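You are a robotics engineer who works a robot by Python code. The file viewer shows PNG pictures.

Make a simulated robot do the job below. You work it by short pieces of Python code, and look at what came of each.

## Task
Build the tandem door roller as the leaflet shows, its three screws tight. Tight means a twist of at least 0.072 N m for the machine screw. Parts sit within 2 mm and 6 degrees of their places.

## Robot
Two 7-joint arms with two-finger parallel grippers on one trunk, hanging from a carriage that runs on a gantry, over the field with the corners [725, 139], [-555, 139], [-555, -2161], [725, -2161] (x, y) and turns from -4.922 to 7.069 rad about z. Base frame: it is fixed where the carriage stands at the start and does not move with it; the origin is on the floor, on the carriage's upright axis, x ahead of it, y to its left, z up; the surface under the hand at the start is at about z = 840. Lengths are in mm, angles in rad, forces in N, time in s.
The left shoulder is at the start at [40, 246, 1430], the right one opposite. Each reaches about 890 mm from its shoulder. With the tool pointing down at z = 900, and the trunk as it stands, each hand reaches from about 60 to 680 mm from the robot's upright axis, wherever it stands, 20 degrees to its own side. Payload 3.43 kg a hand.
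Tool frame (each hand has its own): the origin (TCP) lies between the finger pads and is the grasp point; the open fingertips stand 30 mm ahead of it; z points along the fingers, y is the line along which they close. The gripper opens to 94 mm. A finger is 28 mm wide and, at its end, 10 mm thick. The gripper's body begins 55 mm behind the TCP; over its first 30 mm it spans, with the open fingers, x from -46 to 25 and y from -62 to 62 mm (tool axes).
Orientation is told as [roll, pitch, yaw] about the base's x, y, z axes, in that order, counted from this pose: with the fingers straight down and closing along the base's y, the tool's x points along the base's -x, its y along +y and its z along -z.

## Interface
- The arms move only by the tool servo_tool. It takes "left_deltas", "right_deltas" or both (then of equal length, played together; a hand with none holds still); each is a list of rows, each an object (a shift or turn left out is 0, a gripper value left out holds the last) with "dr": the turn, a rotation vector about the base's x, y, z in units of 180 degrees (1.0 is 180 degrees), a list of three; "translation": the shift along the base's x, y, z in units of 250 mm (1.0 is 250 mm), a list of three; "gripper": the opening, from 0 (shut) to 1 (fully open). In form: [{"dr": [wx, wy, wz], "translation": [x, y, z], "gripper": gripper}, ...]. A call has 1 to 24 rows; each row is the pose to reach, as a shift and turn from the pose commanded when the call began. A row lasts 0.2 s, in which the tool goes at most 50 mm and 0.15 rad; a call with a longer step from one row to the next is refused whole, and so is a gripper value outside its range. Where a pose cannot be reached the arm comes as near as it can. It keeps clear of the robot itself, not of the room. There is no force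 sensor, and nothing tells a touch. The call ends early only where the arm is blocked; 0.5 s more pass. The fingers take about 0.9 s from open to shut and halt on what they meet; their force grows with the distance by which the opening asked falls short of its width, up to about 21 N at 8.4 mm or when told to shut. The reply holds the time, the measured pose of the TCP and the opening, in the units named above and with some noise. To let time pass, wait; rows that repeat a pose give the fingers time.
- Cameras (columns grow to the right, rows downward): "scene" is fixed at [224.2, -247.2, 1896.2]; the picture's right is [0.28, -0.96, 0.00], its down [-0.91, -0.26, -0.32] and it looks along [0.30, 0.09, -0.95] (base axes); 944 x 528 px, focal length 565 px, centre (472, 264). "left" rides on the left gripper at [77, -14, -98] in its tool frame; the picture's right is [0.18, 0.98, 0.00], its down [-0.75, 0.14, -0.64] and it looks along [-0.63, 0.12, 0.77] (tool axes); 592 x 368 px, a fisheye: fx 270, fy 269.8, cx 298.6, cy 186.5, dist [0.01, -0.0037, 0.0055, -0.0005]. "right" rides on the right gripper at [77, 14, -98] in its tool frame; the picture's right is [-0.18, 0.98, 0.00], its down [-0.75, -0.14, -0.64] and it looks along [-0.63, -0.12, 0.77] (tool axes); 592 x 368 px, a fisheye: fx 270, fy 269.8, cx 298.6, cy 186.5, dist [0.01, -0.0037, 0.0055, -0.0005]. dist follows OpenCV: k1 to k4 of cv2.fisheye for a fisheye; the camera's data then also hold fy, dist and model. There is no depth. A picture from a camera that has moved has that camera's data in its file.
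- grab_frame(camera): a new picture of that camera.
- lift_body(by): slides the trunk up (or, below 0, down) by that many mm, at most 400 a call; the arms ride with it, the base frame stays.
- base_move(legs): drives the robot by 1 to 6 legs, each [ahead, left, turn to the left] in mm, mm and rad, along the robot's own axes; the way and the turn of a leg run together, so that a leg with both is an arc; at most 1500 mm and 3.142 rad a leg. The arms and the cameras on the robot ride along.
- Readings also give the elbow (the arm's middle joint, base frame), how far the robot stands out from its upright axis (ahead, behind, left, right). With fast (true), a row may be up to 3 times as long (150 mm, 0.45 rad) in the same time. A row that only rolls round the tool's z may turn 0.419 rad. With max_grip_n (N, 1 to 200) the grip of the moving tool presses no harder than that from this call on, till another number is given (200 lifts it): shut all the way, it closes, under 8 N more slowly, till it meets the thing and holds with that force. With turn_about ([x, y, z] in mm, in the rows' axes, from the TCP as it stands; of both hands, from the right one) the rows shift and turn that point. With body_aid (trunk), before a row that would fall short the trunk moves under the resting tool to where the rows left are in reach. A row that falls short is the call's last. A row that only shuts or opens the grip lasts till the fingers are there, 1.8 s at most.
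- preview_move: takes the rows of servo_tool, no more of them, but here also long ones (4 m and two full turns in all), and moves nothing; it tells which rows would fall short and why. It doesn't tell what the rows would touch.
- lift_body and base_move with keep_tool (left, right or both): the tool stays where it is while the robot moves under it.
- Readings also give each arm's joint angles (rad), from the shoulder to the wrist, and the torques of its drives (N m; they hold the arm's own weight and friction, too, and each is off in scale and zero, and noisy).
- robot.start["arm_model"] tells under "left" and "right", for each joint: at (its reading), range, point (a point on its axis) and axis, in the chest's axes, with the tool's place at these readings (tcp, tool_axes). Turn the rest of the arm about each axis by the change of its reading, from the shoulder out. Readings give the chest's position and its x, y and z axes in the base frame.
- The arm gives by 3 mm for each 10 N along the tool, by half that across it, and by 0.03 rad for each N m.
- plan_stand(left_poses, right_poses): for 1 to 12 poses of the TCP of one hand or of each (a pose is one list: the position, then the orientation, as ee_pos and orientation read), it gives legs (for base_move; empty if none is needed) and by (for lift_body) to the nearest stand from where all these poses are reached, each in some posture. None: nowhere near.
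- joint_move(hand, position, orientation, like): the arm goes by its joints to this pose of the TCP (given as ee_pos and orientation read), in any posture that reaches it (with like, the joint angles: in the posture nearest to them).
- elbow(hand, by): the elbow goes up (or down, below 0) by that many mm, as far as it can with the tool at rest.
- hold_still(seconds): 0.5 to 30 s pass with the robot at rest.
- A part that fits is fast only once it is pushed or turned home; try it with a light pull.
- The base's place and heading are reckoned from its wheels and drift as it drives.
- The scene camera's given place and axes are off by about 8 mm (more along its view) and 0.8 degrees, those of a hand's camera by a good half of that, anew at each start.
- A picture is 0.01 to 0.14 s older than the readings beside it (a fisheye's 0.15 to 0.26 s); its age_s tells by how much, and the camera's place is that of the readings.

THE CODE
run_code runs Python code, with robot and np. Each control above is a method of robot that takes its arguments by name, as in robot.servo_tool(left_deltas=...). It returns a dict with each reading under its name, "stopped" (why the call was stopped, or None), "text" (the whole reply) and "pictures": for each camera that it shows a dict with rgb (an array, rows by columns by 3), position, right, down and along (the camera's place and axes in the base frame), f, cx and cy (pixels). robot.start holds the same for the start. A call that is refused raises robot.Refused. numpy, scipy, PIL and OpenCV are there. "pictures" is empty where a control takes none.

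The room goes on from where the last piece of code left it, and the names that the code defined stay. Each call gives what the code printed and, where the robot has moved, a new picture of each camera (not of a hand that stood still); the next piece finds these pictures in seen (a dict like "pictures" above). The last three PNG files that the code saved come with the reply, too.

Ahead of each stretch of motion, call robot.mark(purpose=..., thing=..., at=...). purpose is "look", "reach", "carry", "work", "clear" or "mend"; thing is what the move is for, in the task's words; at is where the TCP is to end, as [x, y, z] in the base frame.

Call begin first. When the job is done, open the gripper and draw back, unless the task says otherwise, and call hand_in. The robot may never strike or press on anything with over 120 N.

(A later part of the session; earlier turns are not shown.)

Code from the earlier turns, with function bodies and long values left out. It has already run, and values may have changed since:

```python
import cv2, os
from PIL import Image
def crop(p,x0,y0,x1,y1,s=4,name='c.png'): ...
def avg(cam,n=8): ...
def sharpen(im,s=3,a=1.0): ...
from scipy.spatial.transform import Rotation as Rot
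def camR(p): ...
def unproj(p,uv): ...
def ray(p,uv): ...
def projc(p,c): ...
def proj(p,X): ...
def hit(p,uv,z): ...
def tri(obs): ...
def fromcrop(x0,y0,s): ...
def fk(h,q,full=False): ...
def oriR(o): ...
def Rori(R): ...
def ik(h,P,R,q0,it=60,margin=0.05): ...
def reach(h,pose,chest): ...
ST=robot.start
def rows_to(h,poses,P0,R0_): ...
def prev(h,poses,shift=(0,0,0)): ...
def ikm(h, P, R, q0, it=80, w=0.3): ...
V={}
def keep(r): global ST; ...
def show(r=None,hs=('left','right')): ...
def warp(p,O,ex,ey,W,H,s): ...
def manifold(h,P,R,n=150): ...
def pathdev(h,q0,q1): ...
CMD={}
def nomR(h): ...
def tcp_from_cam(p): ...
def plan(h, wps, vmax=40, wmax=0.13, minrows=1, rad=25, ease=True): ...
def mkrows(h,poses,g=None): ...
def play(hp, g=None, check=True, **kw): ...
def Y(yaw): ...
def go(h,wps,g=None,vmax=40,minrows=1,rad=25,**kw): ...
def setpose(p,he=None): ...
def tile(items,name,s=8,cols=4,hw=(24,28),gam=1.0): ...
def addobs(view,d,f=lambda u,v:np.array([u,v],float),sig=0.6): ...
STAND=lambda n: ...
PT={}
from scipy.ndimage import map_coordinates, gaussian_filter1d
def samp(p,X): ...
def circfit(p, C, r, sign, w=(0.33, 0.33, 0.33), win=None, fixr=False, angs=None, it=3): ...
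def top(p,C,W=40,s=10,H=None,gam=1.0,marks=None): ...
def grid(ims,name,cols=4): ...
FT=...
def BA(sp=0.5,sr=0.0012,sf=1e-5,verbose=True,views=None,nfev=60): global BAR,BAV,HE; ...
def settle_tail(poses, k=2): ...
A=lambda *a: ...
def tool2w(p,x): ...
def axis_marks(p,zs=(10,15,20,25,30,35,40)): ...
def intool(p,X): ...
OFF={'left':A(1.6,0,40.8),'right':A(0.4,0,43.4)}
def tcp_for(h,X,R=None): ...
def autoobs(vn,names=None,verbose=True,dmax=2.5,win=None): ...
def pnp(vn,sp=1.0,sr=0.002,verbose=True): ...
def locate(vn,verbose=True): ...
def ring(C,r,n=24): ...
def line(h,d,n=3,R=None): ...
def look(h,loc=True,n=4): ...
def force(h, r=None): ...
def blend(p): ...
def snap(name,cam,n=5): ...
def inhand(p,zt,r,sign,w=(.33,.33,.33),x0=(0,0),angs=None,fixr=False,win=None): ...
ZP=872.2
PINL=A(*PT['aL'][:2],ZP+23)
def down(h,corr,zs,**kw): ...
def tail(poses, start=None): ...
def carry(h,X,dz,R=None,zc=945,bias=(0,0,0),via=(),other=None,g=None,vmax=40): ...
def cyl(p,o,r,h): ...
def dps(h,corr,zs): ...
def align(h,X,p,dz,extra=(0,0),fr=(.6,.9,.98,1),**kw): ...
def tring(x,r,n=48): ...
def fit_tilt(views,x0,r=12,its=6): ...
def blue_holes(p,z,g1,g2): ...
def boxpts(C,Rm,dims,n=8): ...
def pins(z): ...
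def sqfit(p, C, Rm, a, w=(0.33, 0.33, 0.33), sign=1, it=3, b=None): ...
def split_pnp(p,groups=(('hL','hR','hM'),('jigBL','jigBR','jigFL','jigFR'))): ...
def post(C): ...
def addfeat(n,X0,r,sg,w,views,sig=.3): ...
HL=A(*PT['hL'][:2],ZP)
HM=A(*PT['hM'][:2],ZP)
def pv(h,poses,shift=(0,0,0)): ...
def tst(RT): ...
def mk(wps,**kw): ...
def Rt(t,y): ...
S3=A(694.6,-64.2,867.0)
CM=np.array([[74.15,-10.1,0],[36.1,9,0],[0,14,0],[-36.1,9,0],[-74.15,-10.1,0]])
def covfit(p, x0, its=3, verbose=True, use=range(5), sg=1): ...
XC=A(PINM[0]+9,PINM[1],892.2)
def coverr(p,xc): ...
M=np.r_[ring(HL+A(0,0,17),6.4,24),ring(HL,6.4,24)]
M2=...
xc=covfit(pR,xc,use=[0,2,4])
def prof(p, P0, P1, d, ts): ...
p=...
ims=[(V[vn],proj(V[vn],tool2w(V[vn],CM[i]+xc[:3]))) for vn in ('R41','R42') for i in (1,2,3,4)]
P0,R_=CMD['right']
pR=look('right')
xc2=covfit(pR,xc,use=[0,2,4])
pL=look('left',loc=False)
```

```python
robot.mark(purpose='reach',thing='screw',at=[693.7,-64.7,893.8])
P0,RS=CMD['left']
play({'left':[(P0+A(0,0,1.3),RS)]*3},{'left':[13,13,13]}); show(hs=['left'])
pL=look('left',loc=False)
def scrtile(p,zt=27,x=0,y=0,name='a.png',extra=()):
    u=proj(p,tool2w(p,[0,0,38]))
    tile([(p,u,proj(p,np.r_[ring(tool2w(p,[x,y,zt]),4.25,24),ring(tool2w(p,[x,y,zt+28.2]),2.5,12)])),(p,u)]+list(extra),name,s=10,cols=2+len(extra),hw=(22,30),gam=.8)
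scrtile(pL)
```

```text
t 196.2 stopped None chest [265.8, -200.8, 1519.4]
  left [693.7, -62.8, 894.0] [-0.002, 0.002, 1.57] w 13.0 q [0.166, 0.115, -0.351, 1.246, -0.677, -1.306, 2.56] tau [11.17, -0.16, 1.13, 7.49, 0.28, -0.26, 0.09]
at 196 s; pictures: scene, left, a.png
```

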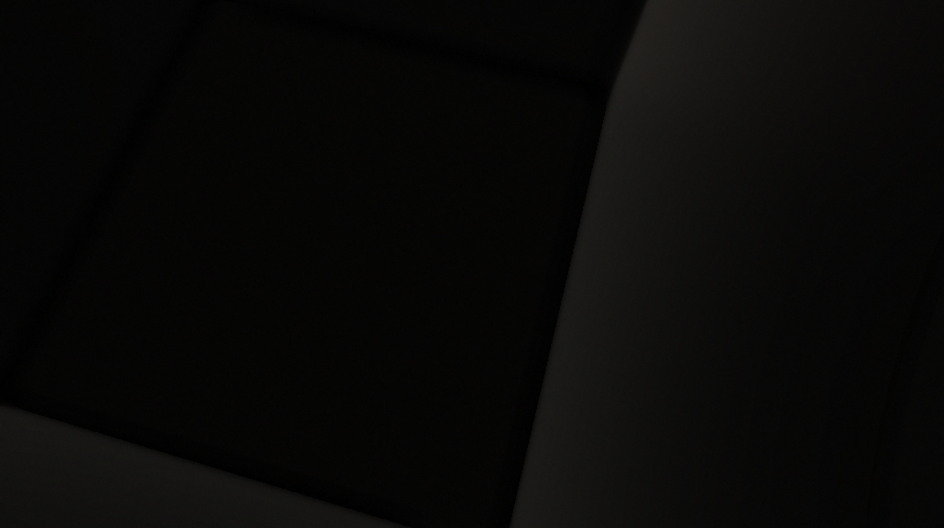

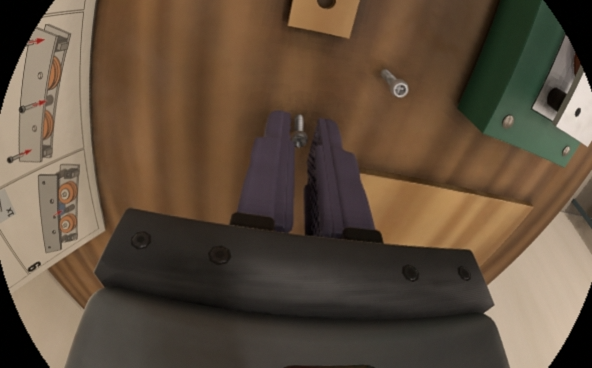

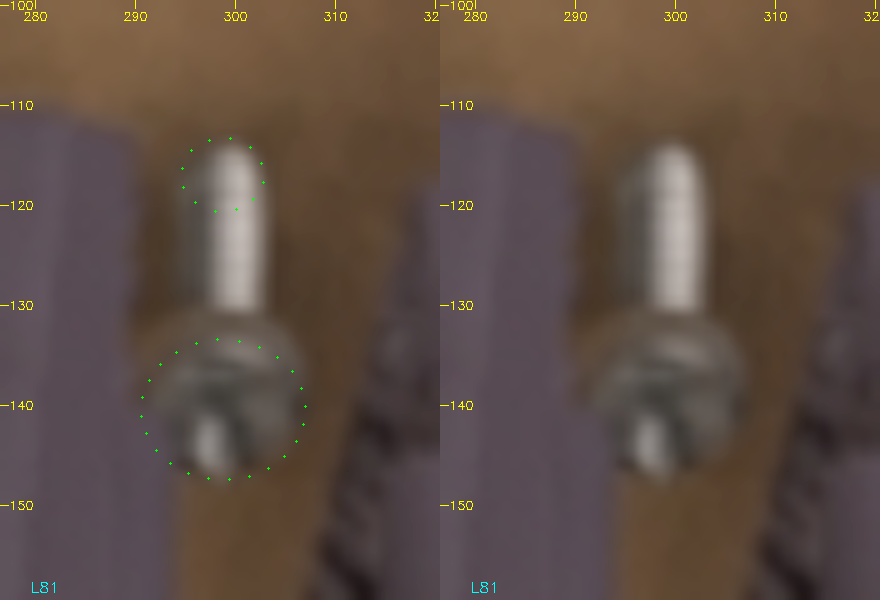

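```python
play({'left':[CMD['left']]*2},{'left':0},max_grip_n=12); show(hs=['left'])
pL=look('left',loc=False); scrtile(pL)
```

```text
t 197.4 stopped None chest [265.8, -200.8, 1519.4]
  left [693.8, -62.8, 894.1] [-0.002, 0.002, 1.57] w 8.2 q [0.166, 0.115, -0.351, 1.246, -0.677, -1.306, 2.56] tau [10.88, -0.87, 1.08, 7.48, 0.27, -0.26, 0.09]
at 197 s; pictures: scene, left, a.png
```

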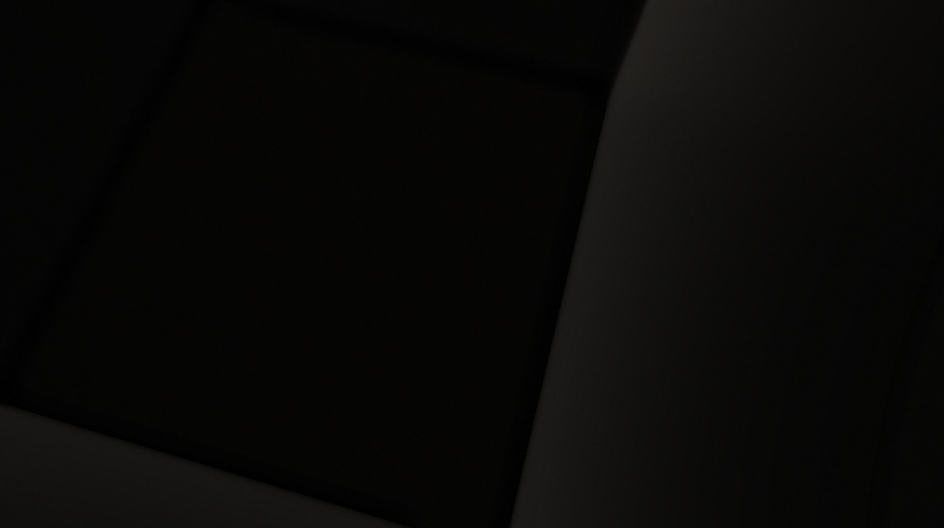

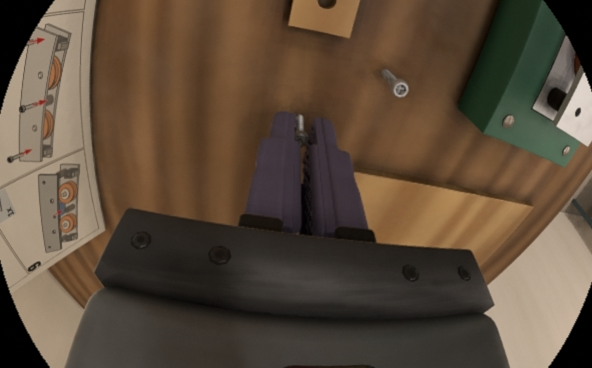

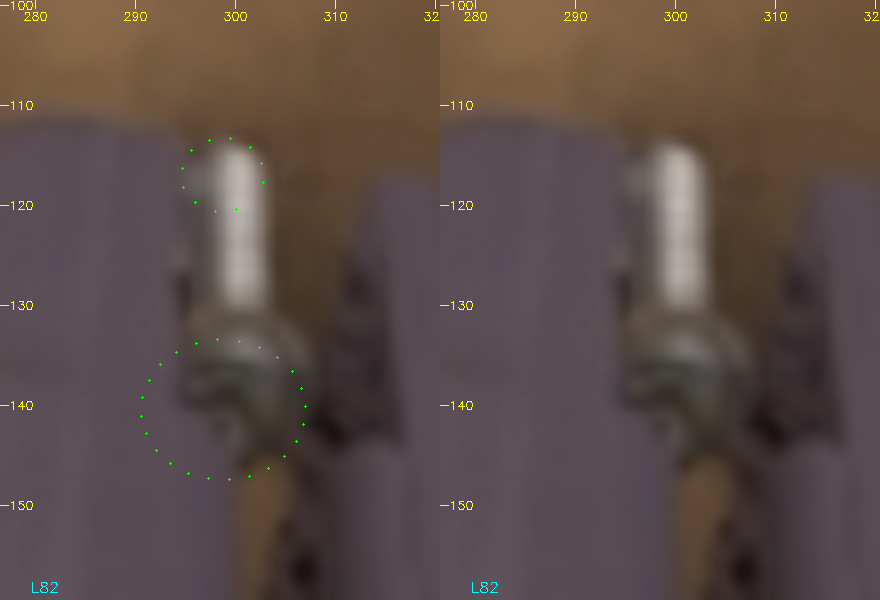

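```python
for n in ('waL','waR'): FT.pop(n,None)
ZC=893.5
OFF['left']=A(0,0.15,55.2)
XH=A(HL[0]-.3,HL[1]-.5,ZC)
P0,R_=CMD['right']
sv=CMD['right']; f1=[(P0+A(0,0,z),R_) for z in (5,16)]; CMD['right']=f1[-1]
psR=f1+tail(plan('right',[(P0+A(0,-5,55),R_),(A(500,-420,990),Y(1.92))],rad=30,vmax=45)); CMD['right']=sv
P0,R_=CMD['left']; RS=Y(1.9)
T=tcp_for('left',XH+A(0,0,5),RS)+A(-.8,-.4,-1.2)
sv=CMD['left']; f1=[(P0+A(0,0,z),R_) for z in (0,3,10,22)]; CMD['left']=f1[-1]
psL=f1+tail(plan('left',[(P0+A(-8,0,72),R_),(T+A(8,4,16),RS),(T,RS)],rad=30,vmax=35)); CMD['left']=sv
print(len(psL),len(psR))
robot.mark(purpose='carry',thing='screw',at=T.tolist())
play({'left':psL,'right':psR}); show()
pL=look('left'); pR=look('right')
c=circfit(pL,XH,2.8,1); 
scrtile(pL,extra=[(pL,proj(pL,XH),proj(pL,ring(XH,2.8,16)))])
Image.fromarray(cv2.resize(pR['rgb'],None,fx=2.2,fy=2.2,interpolation=cv2.INTER_CUBIC)).save('b.png')
print(tool2w(pL,OFF['left'])-XH)
```

```text
15 12
t 200.6 stopped None chest [265.8, -200.8, 1519.8]
  left [554.5, -137.4, 953.5] [0.001, 0.0, 1.904] w 8.2 q [-0.201, 0.143, -0.599, 1.789, -0.119, -1.543, 2.63] tau [3.07, -2.85, -0.65, 8.27, 0.28, -0.14, 0.15]
  right [499.9, -422.3, 990.2] [-0.004, 0.001, 1.918] w 56.9 q [0.874, 0.908, -1.792, 2.093, -1.033, -0.74, 0.681] tau [11.09, 3.04, 4.71, 4.41, -0.06, 0.19, 0.06]
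L83 n 3 ['b2a', 'jigBL', 'scr1'] rms 0.04 tcp [ 554.3  -138.27  952.94] ori(mrad) [   0.24    0.41 1904.02] d [ 0.68 -0.59 -0.21]
R48 n 4 ['b3a', 'b3b', 'b3c', 'jigFR'] rms 0.10 tcp [ 500.32 -421.59  990.31] ori(mrad) [  -3.82    0.22 1916.88] d [-0.01  0.1   0.57]
[-0.1  -0.88  4.24]
at 201 s; pictures: scene, right, left, a.png, b.png
```

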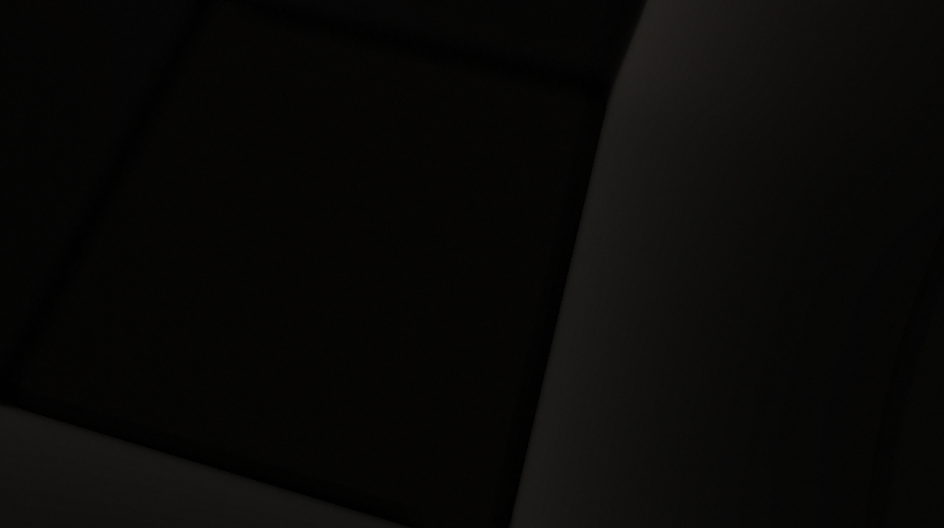

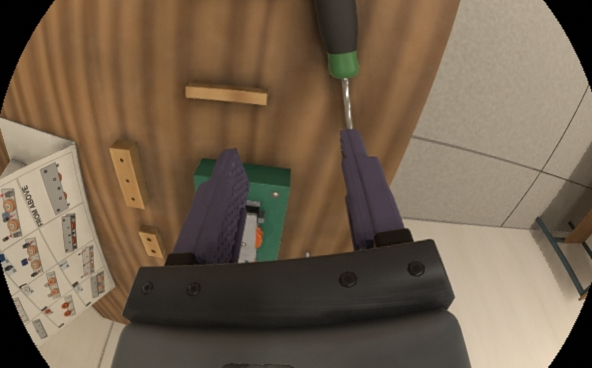

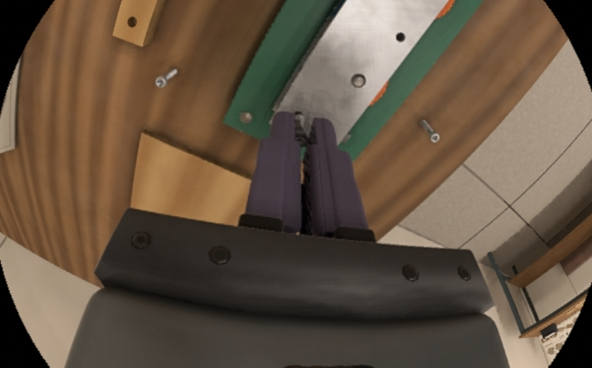

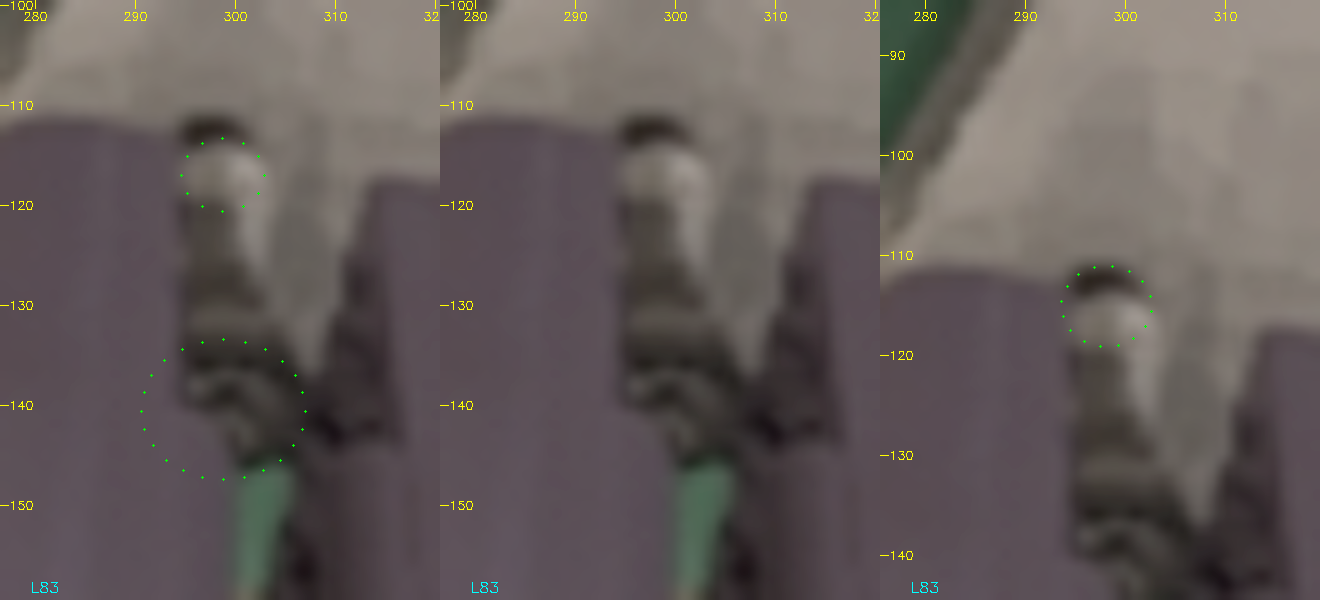

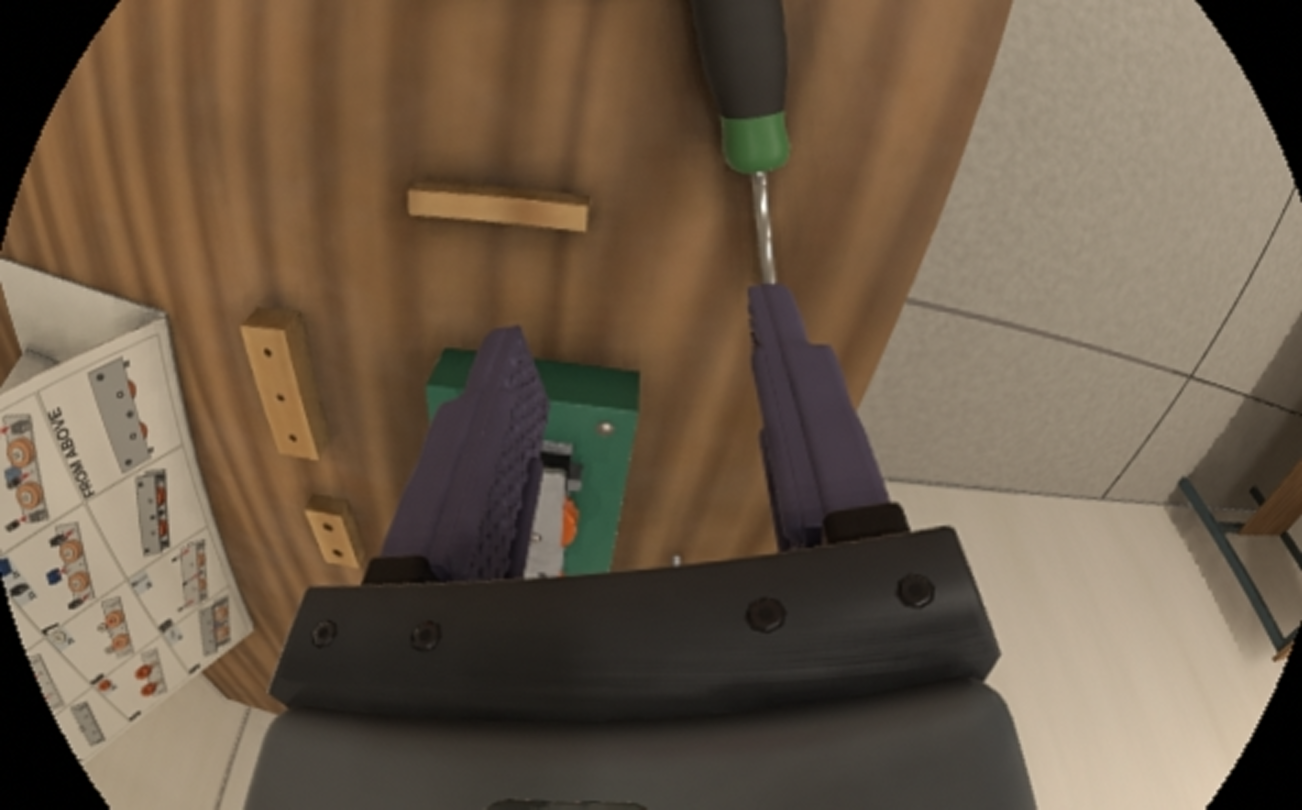

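```python
p=pL
cm=circfit(p,A(HM[0],HM[1],ZC),2.75,1); print(cm['C']-HM,cm['r'],cm['inl'])
ca=circfit(p,A(PINL[0],PINL[1],ZC),4.3,1); print(ca['C']-PINL,ca['r'],ca['inl'])
a0=1.9+np.pi
ch=circfit(p,XH,2.75,1,fixr=True,angs=np.linspace(a0-.9,a0+.9,30)); print(ch['C']-HL,ch['inl'])
grid([top(p,XH,W=16,s=25,marks=ring(XH,2.75,16)),top(p,A(HM[0],HM[1],ZC),W=16,s=25,marks=ring(A(HM[0],HM[1],ZC),2.75,16)),top(p,A(PINL[0],PINL[1],ZC),W=16,s=25,marks=ring(A(PINL[0],PINL[1],ZC),4.3,16))],'a.png',3)
```

```text
[ 0.41 -0.92 21.3 ] 2.746467372545987 1.0
[ 0.22 -0.67 -1.7 ] 4.48442692144557 1.0
[-0.06 -0.46 21.3 ] 1.0
at 201 s; pictures: a.png
```

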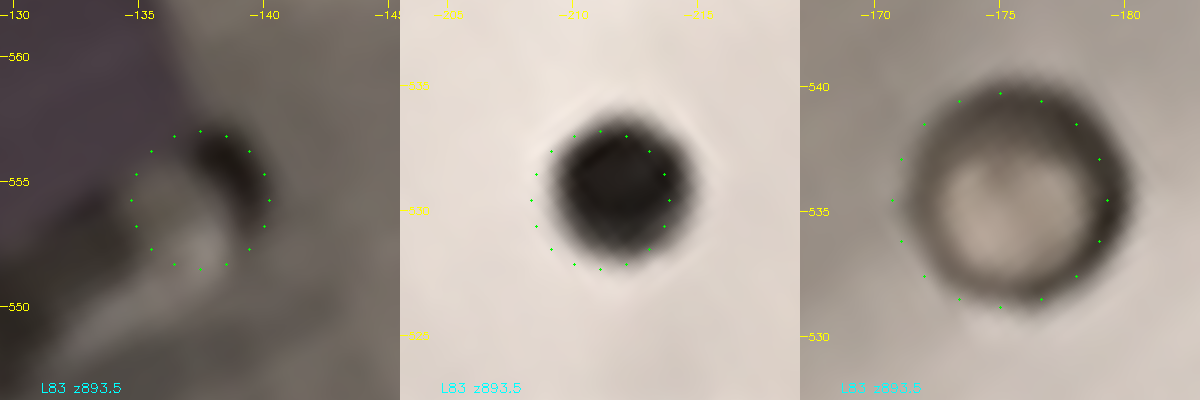

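```python
print(FT['jigBL'],FT['hM'] if 'hM' in FT else None, FT['b2a'])
XH=ch['C'].copy(); PT['cm']=cm['C'].copy(); FT['cm']=(2.75,1)+tuple(FT['b2a'][2:])
down('left',(0.25,0.65),[1.8,2.8,3.1,3.1]); show(hs=['left'])
pL=look('left'); p=pL; print(tool2w(pL,OFF['left'])-XH,'cmd-vis',CMD['left'][0]-p['tcp'][0])
scrtile(pL,extra=[(pL,proj(pL,XH),proj(pL,ring(XH,2.75,16)))])
```

```text
(4.4, 1, (-1, 1, 0)) None (3.9, 1)
t 201.5 stopped None chest [265.8, -200.8, 1519.8]
  left [553.3, -135.1, 950.6] [0.001, 0.0, 1.904] w 8.2 q [-0.201, 0.145, -0.595, 1.782, -0.119, -1.534, 2.628] tau [2.9, -2.55, -0.4, 8.33, 0.22, -0.26, 0.09]
L84 n 4 ['b2a', 'jigBL', 'scr1', 'cm'] rms 0.09 tcp [ 554.42 -137.81  950.7 ] ori(mrad) [  -0.14    0.92 1903.23] d [ 0.95 -2.39  0.44]
[-0.19 -0.48  2.  ] cmd-vis [-0.58  0.65 -1.3 ]
at 202 s; pictures: scene, a.png
```

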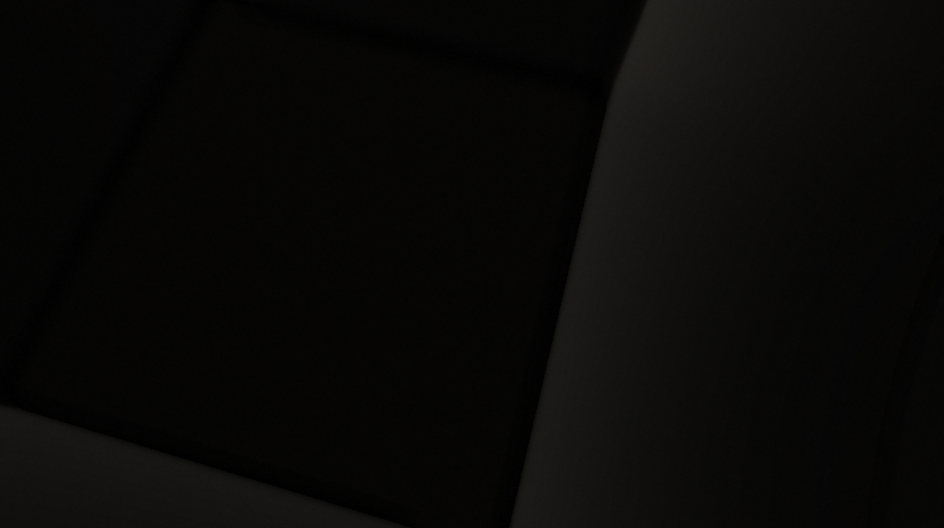

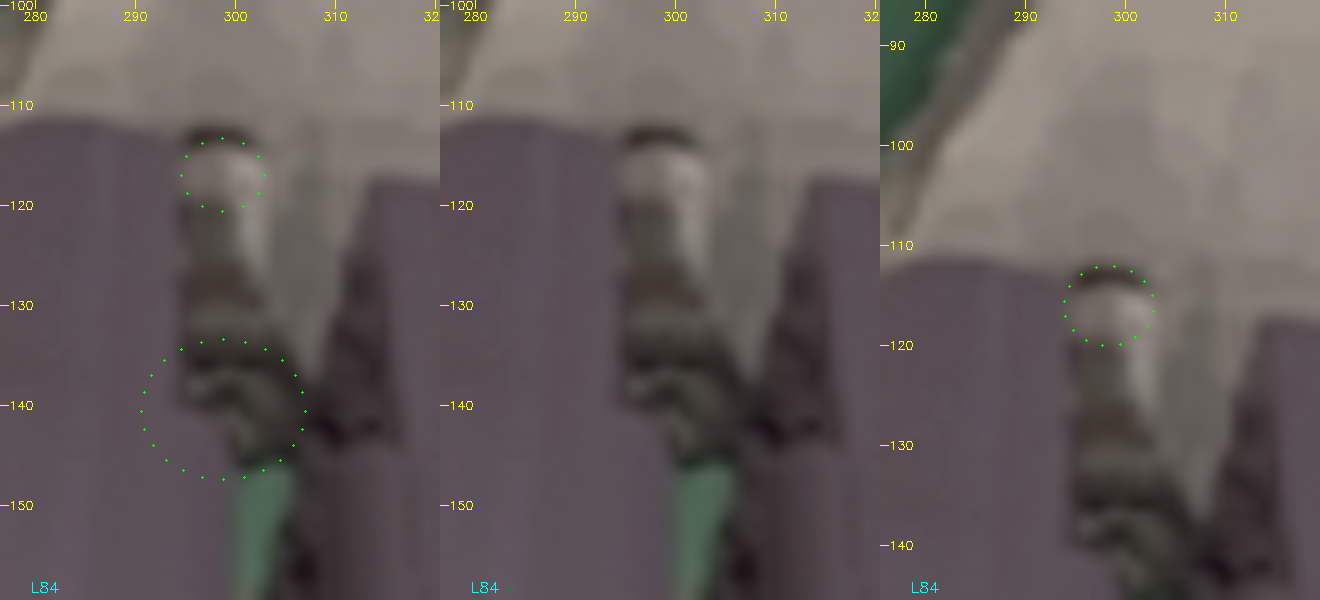

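```python
down('left',(0.15,0.25),[1,2.2,3.5,4.3,4.5,4.5]); show(hs=['left'])
pL=look('left'); p=pL; print(tool2w(pL,OFF['left'])-XH,'cmd-vis',CMD['left'][0]-p['tcp'][0])
scrtile(pL,extra=[(pL,proj(pL,XH),proj(pL,ring(XH,2.75,16)))])
```

```text
t 202.8 stopped None chest [265.8, -200.9, 1519.8]
  left [553.3, -135.6, 946.2] [0.001, 0.002, 1.904] w 8.2 q [-0.199, 0.143, -0.593, 1.77, -0.117, -1.522, 2.625] tau [3.35, -1.9, -0.56, 8.25, 0.32, -0.34, 0.12]
L85 n 4 ['b2a', 'jigBL', 'scr1', 'cm'] rms 0.07 tcp [ 555.27 -136.38  946.04] ori(mrad) [   0.52    2.17 1903.92] d [ 1.17 -0.63 -0.3 ]
[ 0.65  0.87 -2.66] cmd-vis [-1.27 -0.53 -1.14]
at 203 s; pictures: scene, left, a.png
```

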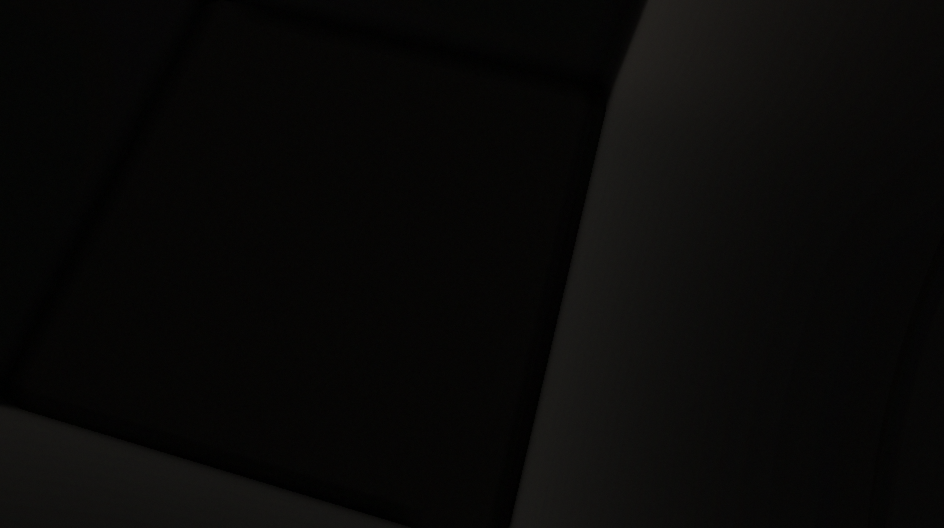

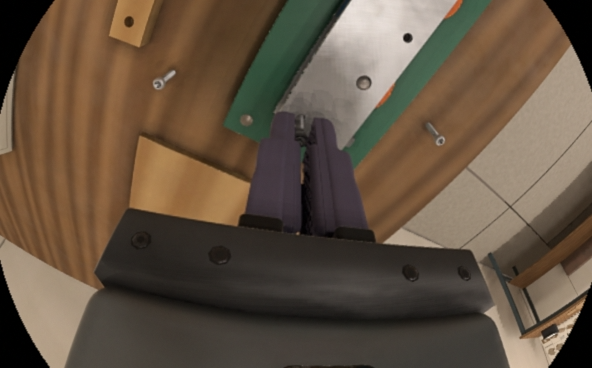

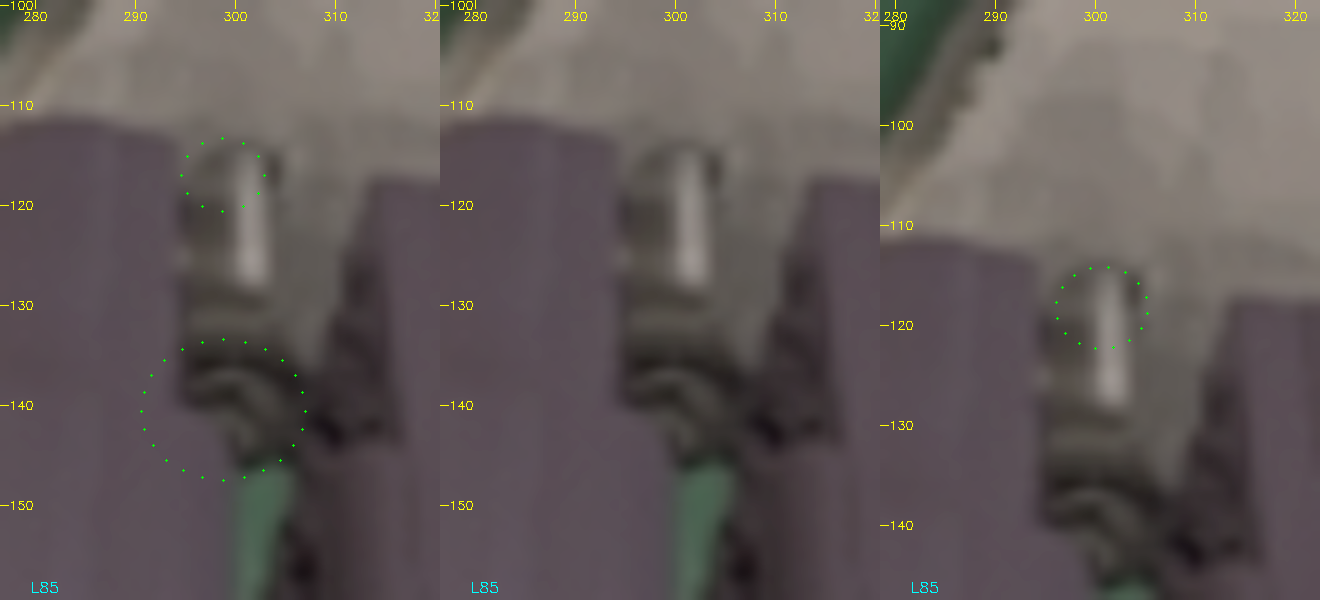

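```python
down('left',(-0.55,-0.6),[1.2,3,6,10,13.5,15.8,16.6,16.8]); show(hs=['left'])
pL=look('left'); p=pL; print(tool2w(pL,OFF['left'])-A(XH[0],XH[1],ZP),'cmd-vis',CMD['left'][0]-p['tcp'][0])
scrtile(pL,extra=[(pL,proj(pL,XH),proj(pL,ring(XH,2.75,16)))])
```

```text
t 204.5 stopped None chest [265.8, -200.8, 1519.8]
  left [554.9, -136.0, 927.9] [0.001, 0.0, 1.904] w 8.2 q [-0.187, 0.145, -0.607, 1.714, -0.106, -1.477, 2.627] tau [3.69, -3.12, -0.46, 8.51, 0.25, -0.23, 0.1]
L86 n 4 ['b2a', 'jigBL', 'scr1', 'cm'] rms 0.05 tcp [ 555.   -137.33  929.59] ori(mrad) [  -0.62    1.06 1903.85] d [ 0.51 -1.07  1.12]
[ 0.41 -0.    2.19] cmd-vis [-1.55 -0.18 -1.49]
at 205 s; pictures: scene, left, a.png
```

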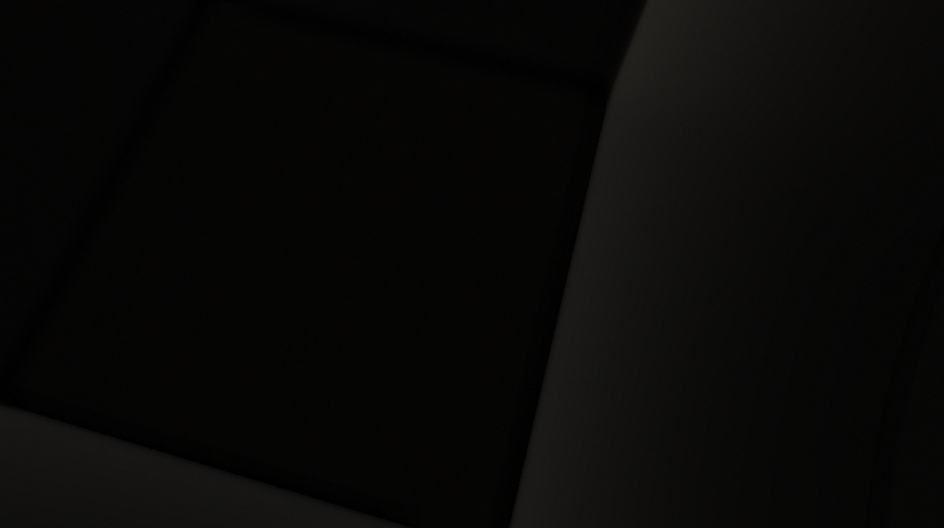

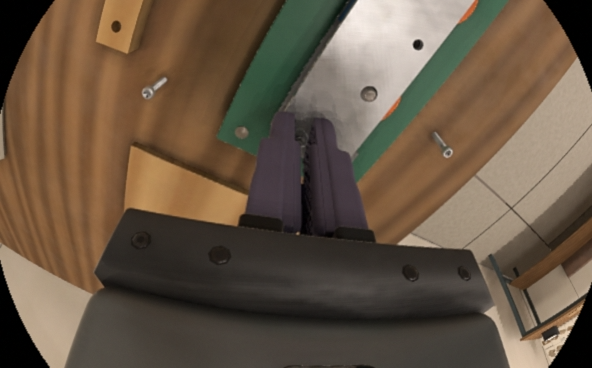

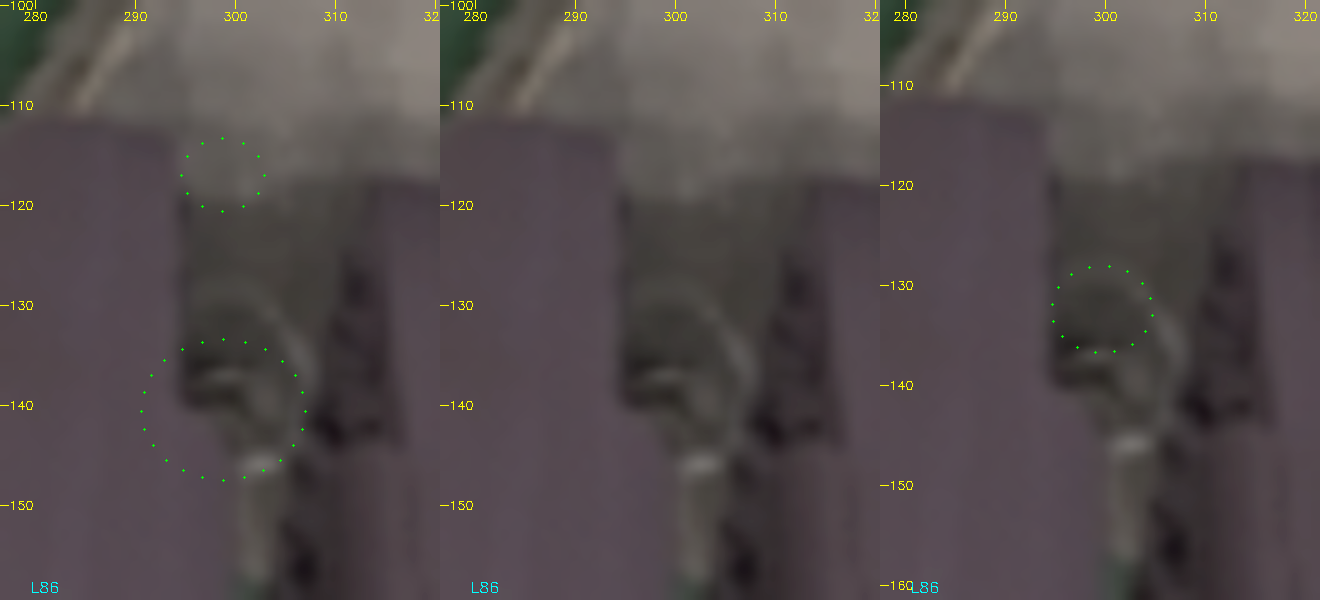

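```python
down('left',(-0.1,0),[1.2,2.4,3.2,3.5,3.5]); show(hs=['left'])
pL=look('left'); p=pL; print(tool2w(pL,OFF['left'])-A(XH[0],XH[1],ZP),'cmd-vis',CMD['left'][0]-p['tcp'][0])
print(ST["left joints allow a turn about the tool's z of"])
scrtile(pL,extra=[(pL,proj(pL,XH),proj(pL,ring(XH,2.75,16)))])
```

```text
t 205.6 stopped None chest [266.0, -200.6, 1519.9]
  left [554.1, -135.3, 926.7] [0.0, 0.0, 1.904] w 8.2 q [-0.187, 0.148, -0.613, 1.71, -0.101, -1.471, 2.628] tau [1.79, -2.03, -0.95, 5.64, 0.21, 0.03, 0.08]
L87 n 3 ['b2a', 'jigBL', 'cm'] rms 0.11 tcp [ 554.65 -137.28  927.66] ori(mrad) [  -1.19    0.46 1904.29] d [ 1.12 -1.33  0.73]
[0.08 0.1  0.26] cmd-vis [-1.3  -0.24 -3.06]
[6.283, -1.745]
at 206 s; pictures: scene, a.png
```

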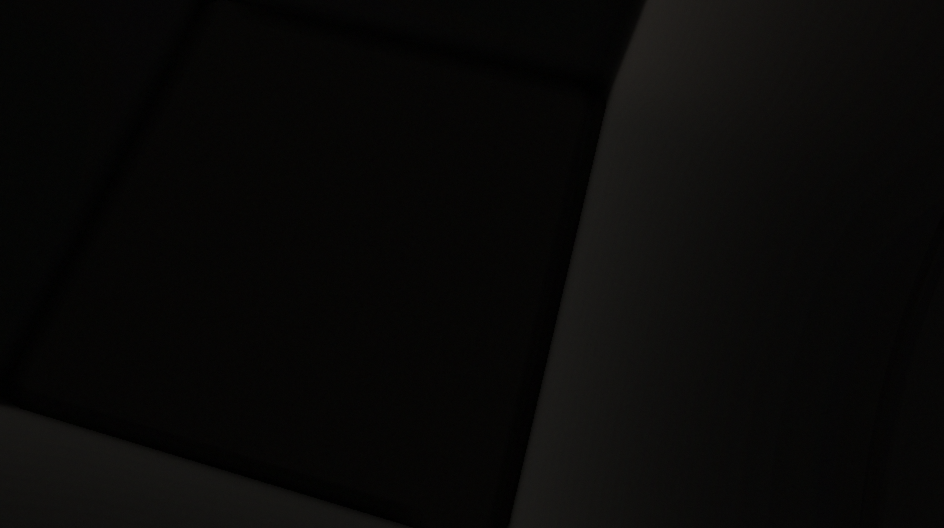

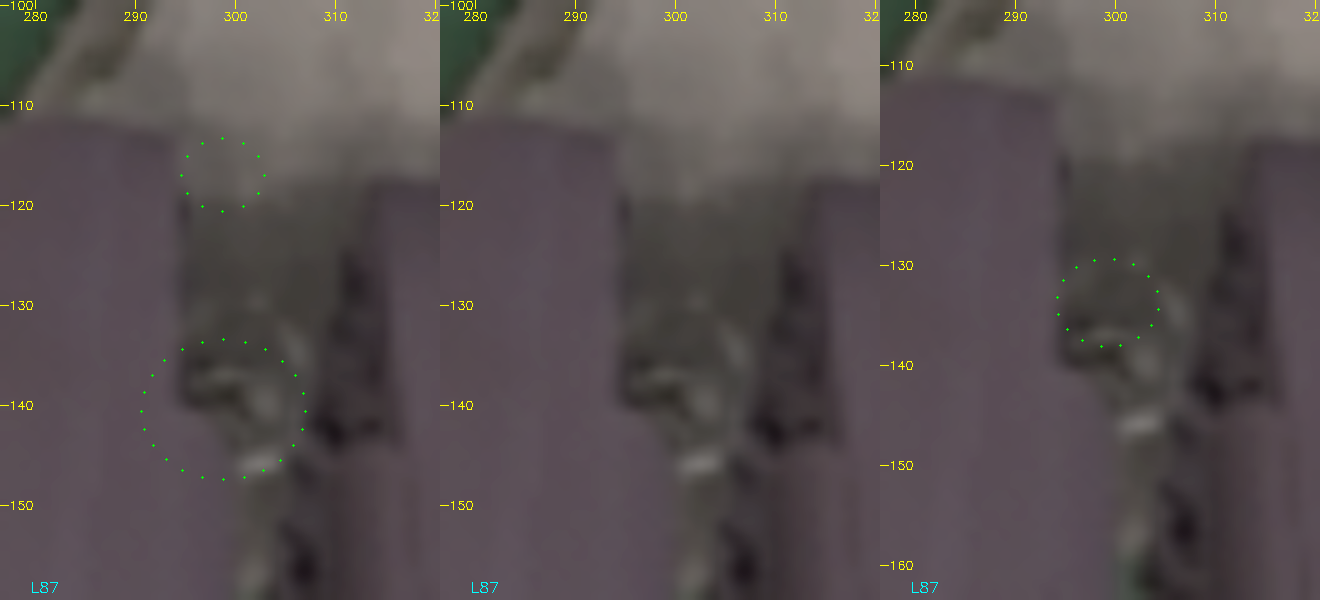

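```python
def roll(h,ang,step=0.41,ease=True):
    # clockwise (about +tool z) by ang
    P0,R0=CMD[h]; n=int(np.ceil(abs(ang)/step+ (0.9 if ease else 0))); w=np.ones(n)
    if ease and n>=3: w[0]=.6; w[-1]=.5
    a=np.cumsum(w)/w.sum()*ang
    return [(P0,R0@Rot.from_rotvec([0,0,x]).as_matrix()) for x in a]
ps=roll('left',4.8); print(len(ps)); print(pv('left',ps))
```

```text
13
left hand would fall short: row 9, 10, 11, 12 (row 9: the arm would meet the robot's body; short by 0.0 mm and 1.1 rad; another posture of the arm reaches the last pose; with body_aid the robot looks for a place from which the rows are in reach)
at 206 s; pictures: scene
```

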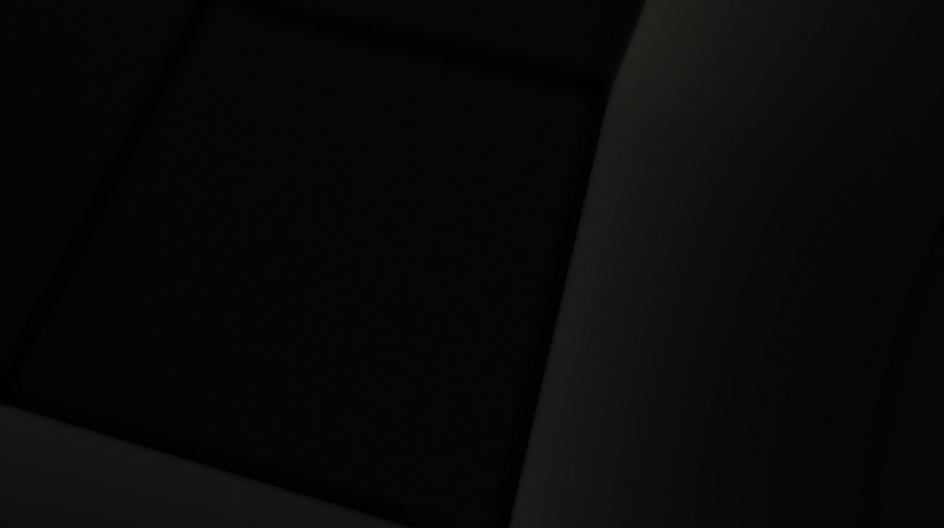

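```python
def mkrows(h,poses,g=None):
    P0,Rr=CMD[h]; rows=[]; prev=np.zeros(3)
    for i,(P,R) in enumerate(poses):
        v=Rot.from_matrix(R@Rr.T).as_rotvec(); n=np.linalg.norm(v)
        if n>1e-6:
            v=min([v+v/n*2*np.pi*k for k in (-1,0,1)],key=lambda x:np.linalg.norm(x-prev))
        prev=v
        row={'translation':[float(x) for x in (P-P0)/250],'dr':[float(x) for x in v/np.pi]}
        if g is not None:
            gi=g[i] if hasattr(g,'__len__') else g
            if gi is not None: row['gripper']=float(np.clip(gi/94,0,1))
        rows.append(row)
    return rows
ps=roll('left',4.8); print([round(r['dr'][2],2) for r in mkrows('left',ps)]); print(pv('left',ps))
```

```text
[-0.08, -0.2, -0.33, -0.45, -0.58, -0.71, -0.83, -0.96, -1.09, -1.21, -1.34, -1.46, -1.53]
every row is in reach
at 206 s; pictures: scene
```

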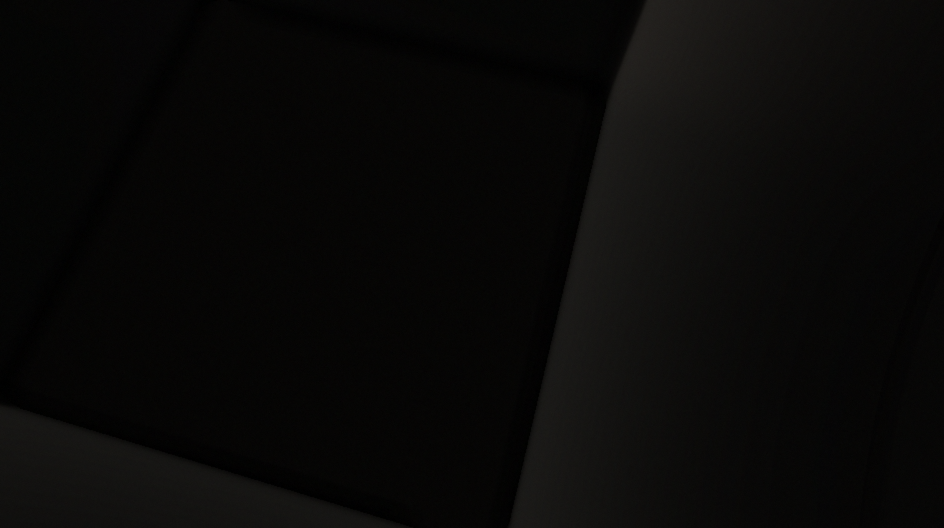

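```python
robot.mark(purpose='work',thing='screw',at=CMD['left'][0].tolist())
play({'left':ps+[ps[-1]]}); show(hs=['left'])
pL=look('left'); p=pL; print(tool2w(pL,OFF['left'])-A(XH[0],XH[1],ZP),'cmd-vis',CMD['left'][0]-p['tcp'][0])
scrtile(pL,extra=[(pL,proj(pL,XH),proj(pL,ring(XH,2.75,16)))])
```

```text
t 208.6 stopped None chest [267.0, -202.0, 1520.6]
  left [553.4, -136.8, 926.7] [0.003, -0.002, -2.907] w 8.2 q [0.578, 0.393, -1.4, 1.576, -1.213, -0.883, -0.412] tau [10.3, 0.79, 3.75, 3.86, -0.04, -0.42, 0.11]
L88 n 0 [] rms nan tcp [ 553.91 -137.21  926.5 ] ori(mrad) [    3.    -2. -2907.] d [0. 0. 0.]
[-0.62 -0.12 -0.9 ] cmd-vis [-0.56 -0.31 -1.9 ]
at 209 s; pictures: scene, left, a.png
```

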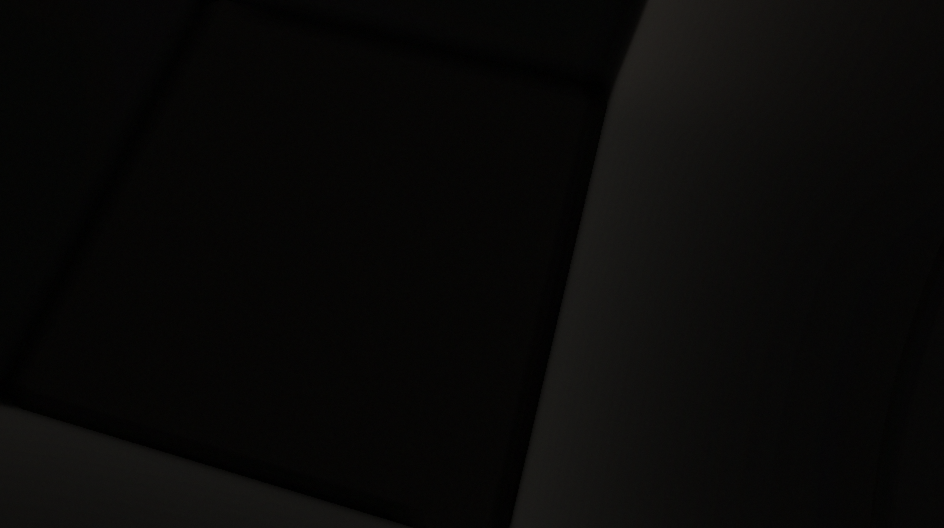

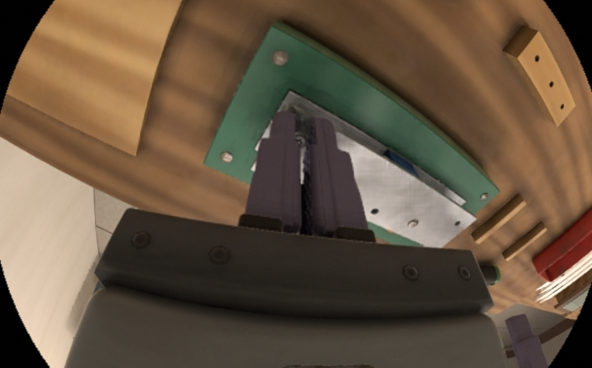

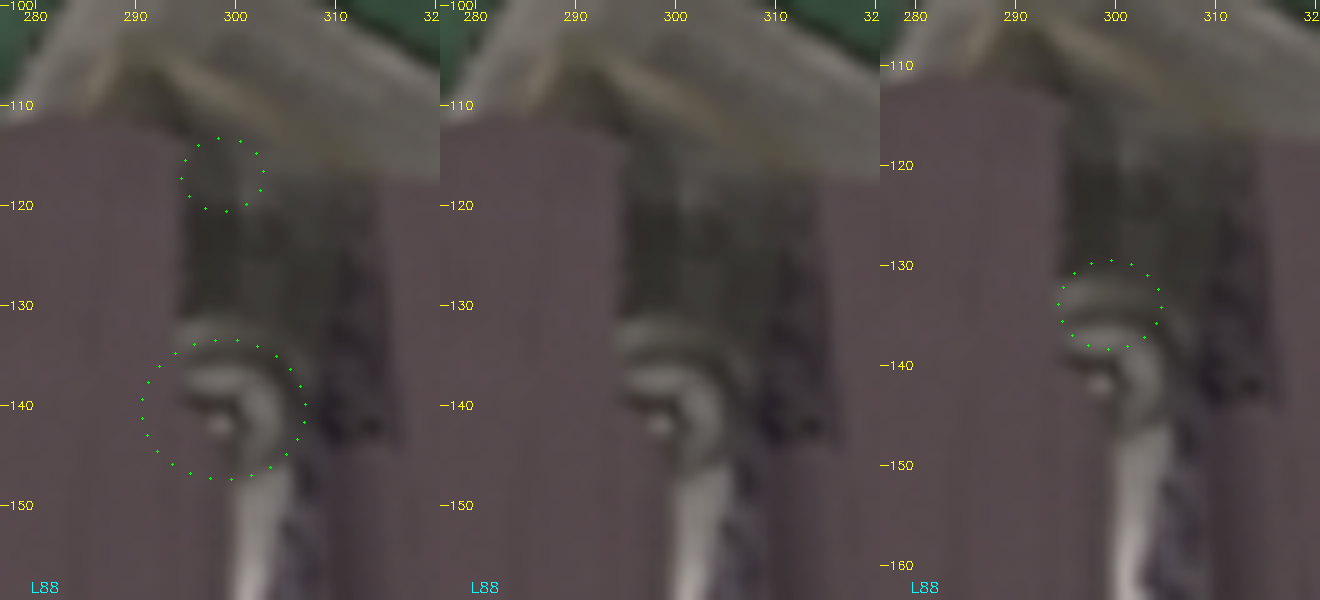

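```python
print(ST["left joints allow a turn about the tool's z of"])
ps=roll('left',2.1); play({'left':ps+[ps[-1]]*2}); show(hs=['left'])
pL=look('left'); p=pL; print(tool2w(pL,OFF['left'])-A(XH[0],XH[1],ZP),'cmd-vis',CMD['left'][0]-p['tcp'][0])
pa=pL
down('left',(0,0),[-1.5,-3,-3.6,-3.6,-3.6]); show(hs=['left'])
pL=look('left'); p=pL; print(tool2w(pL,OFF['left'])-A(XH[0],XH[1],ZP),'cmd-vis',CMD['left'][0]-p['tcp'][0])
scrtile(pL,extra=[(pa,proj(pL,tool2w(pL,[0,0,38])))])
```

```text
[3.316, -6.283]
t 210.4 stopped None chest [266.9, -202.0, 1520.6]
  left [553.8, -136.7, 926.2] [0.004, -0.001, 1.276] w 8.2 q [0.953, 0.318, -1.927, 1.609, -1.023, -0.602, -2.21] tau [13.04, -0.17, 5.02, 1.67, 0.14, -0.44, 0.12]
L89 n 4 ['b2a', 'b2b', 'jigFL', 'scr1'] rms 0.09 tcp [ 554.85 -138.12  925.94] ori(mrad) [   2.03   -1.14 1291.8 ] d [ 0.59 -1.02 -0.11]
[ 0.12 -0.57 -1.46] cmd-vis [-1.51  0.61 -1.34]
t 211.5 stopped None chest [266.9, -201.9, 1520.6]
  left [552.4, -137.7, 926.7] [0.0, -0.004, 1.283] w 8.2 q [0.955, 0.319, -1.923, 1.616, -1.03, -0.606, -2.197] tau [13.68, -1.34, 6.27, 3.88, 0.08, -0.23, 0.14]
L90 n 4 ['b2a', 'b2b', 'jigFL', 'scr1'] rms 0.16 tcp [ 554.17 -137.83  927.8 ] ori(mrad) [   0.93   -4.03 1284.15] d [0.37 0.03 0.27]
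[-0.46 -0.13  0.4 ] cmd-vis [-0.82  0.32  0.4 ]
at 212 s; pictures: scene, left, a.png
```

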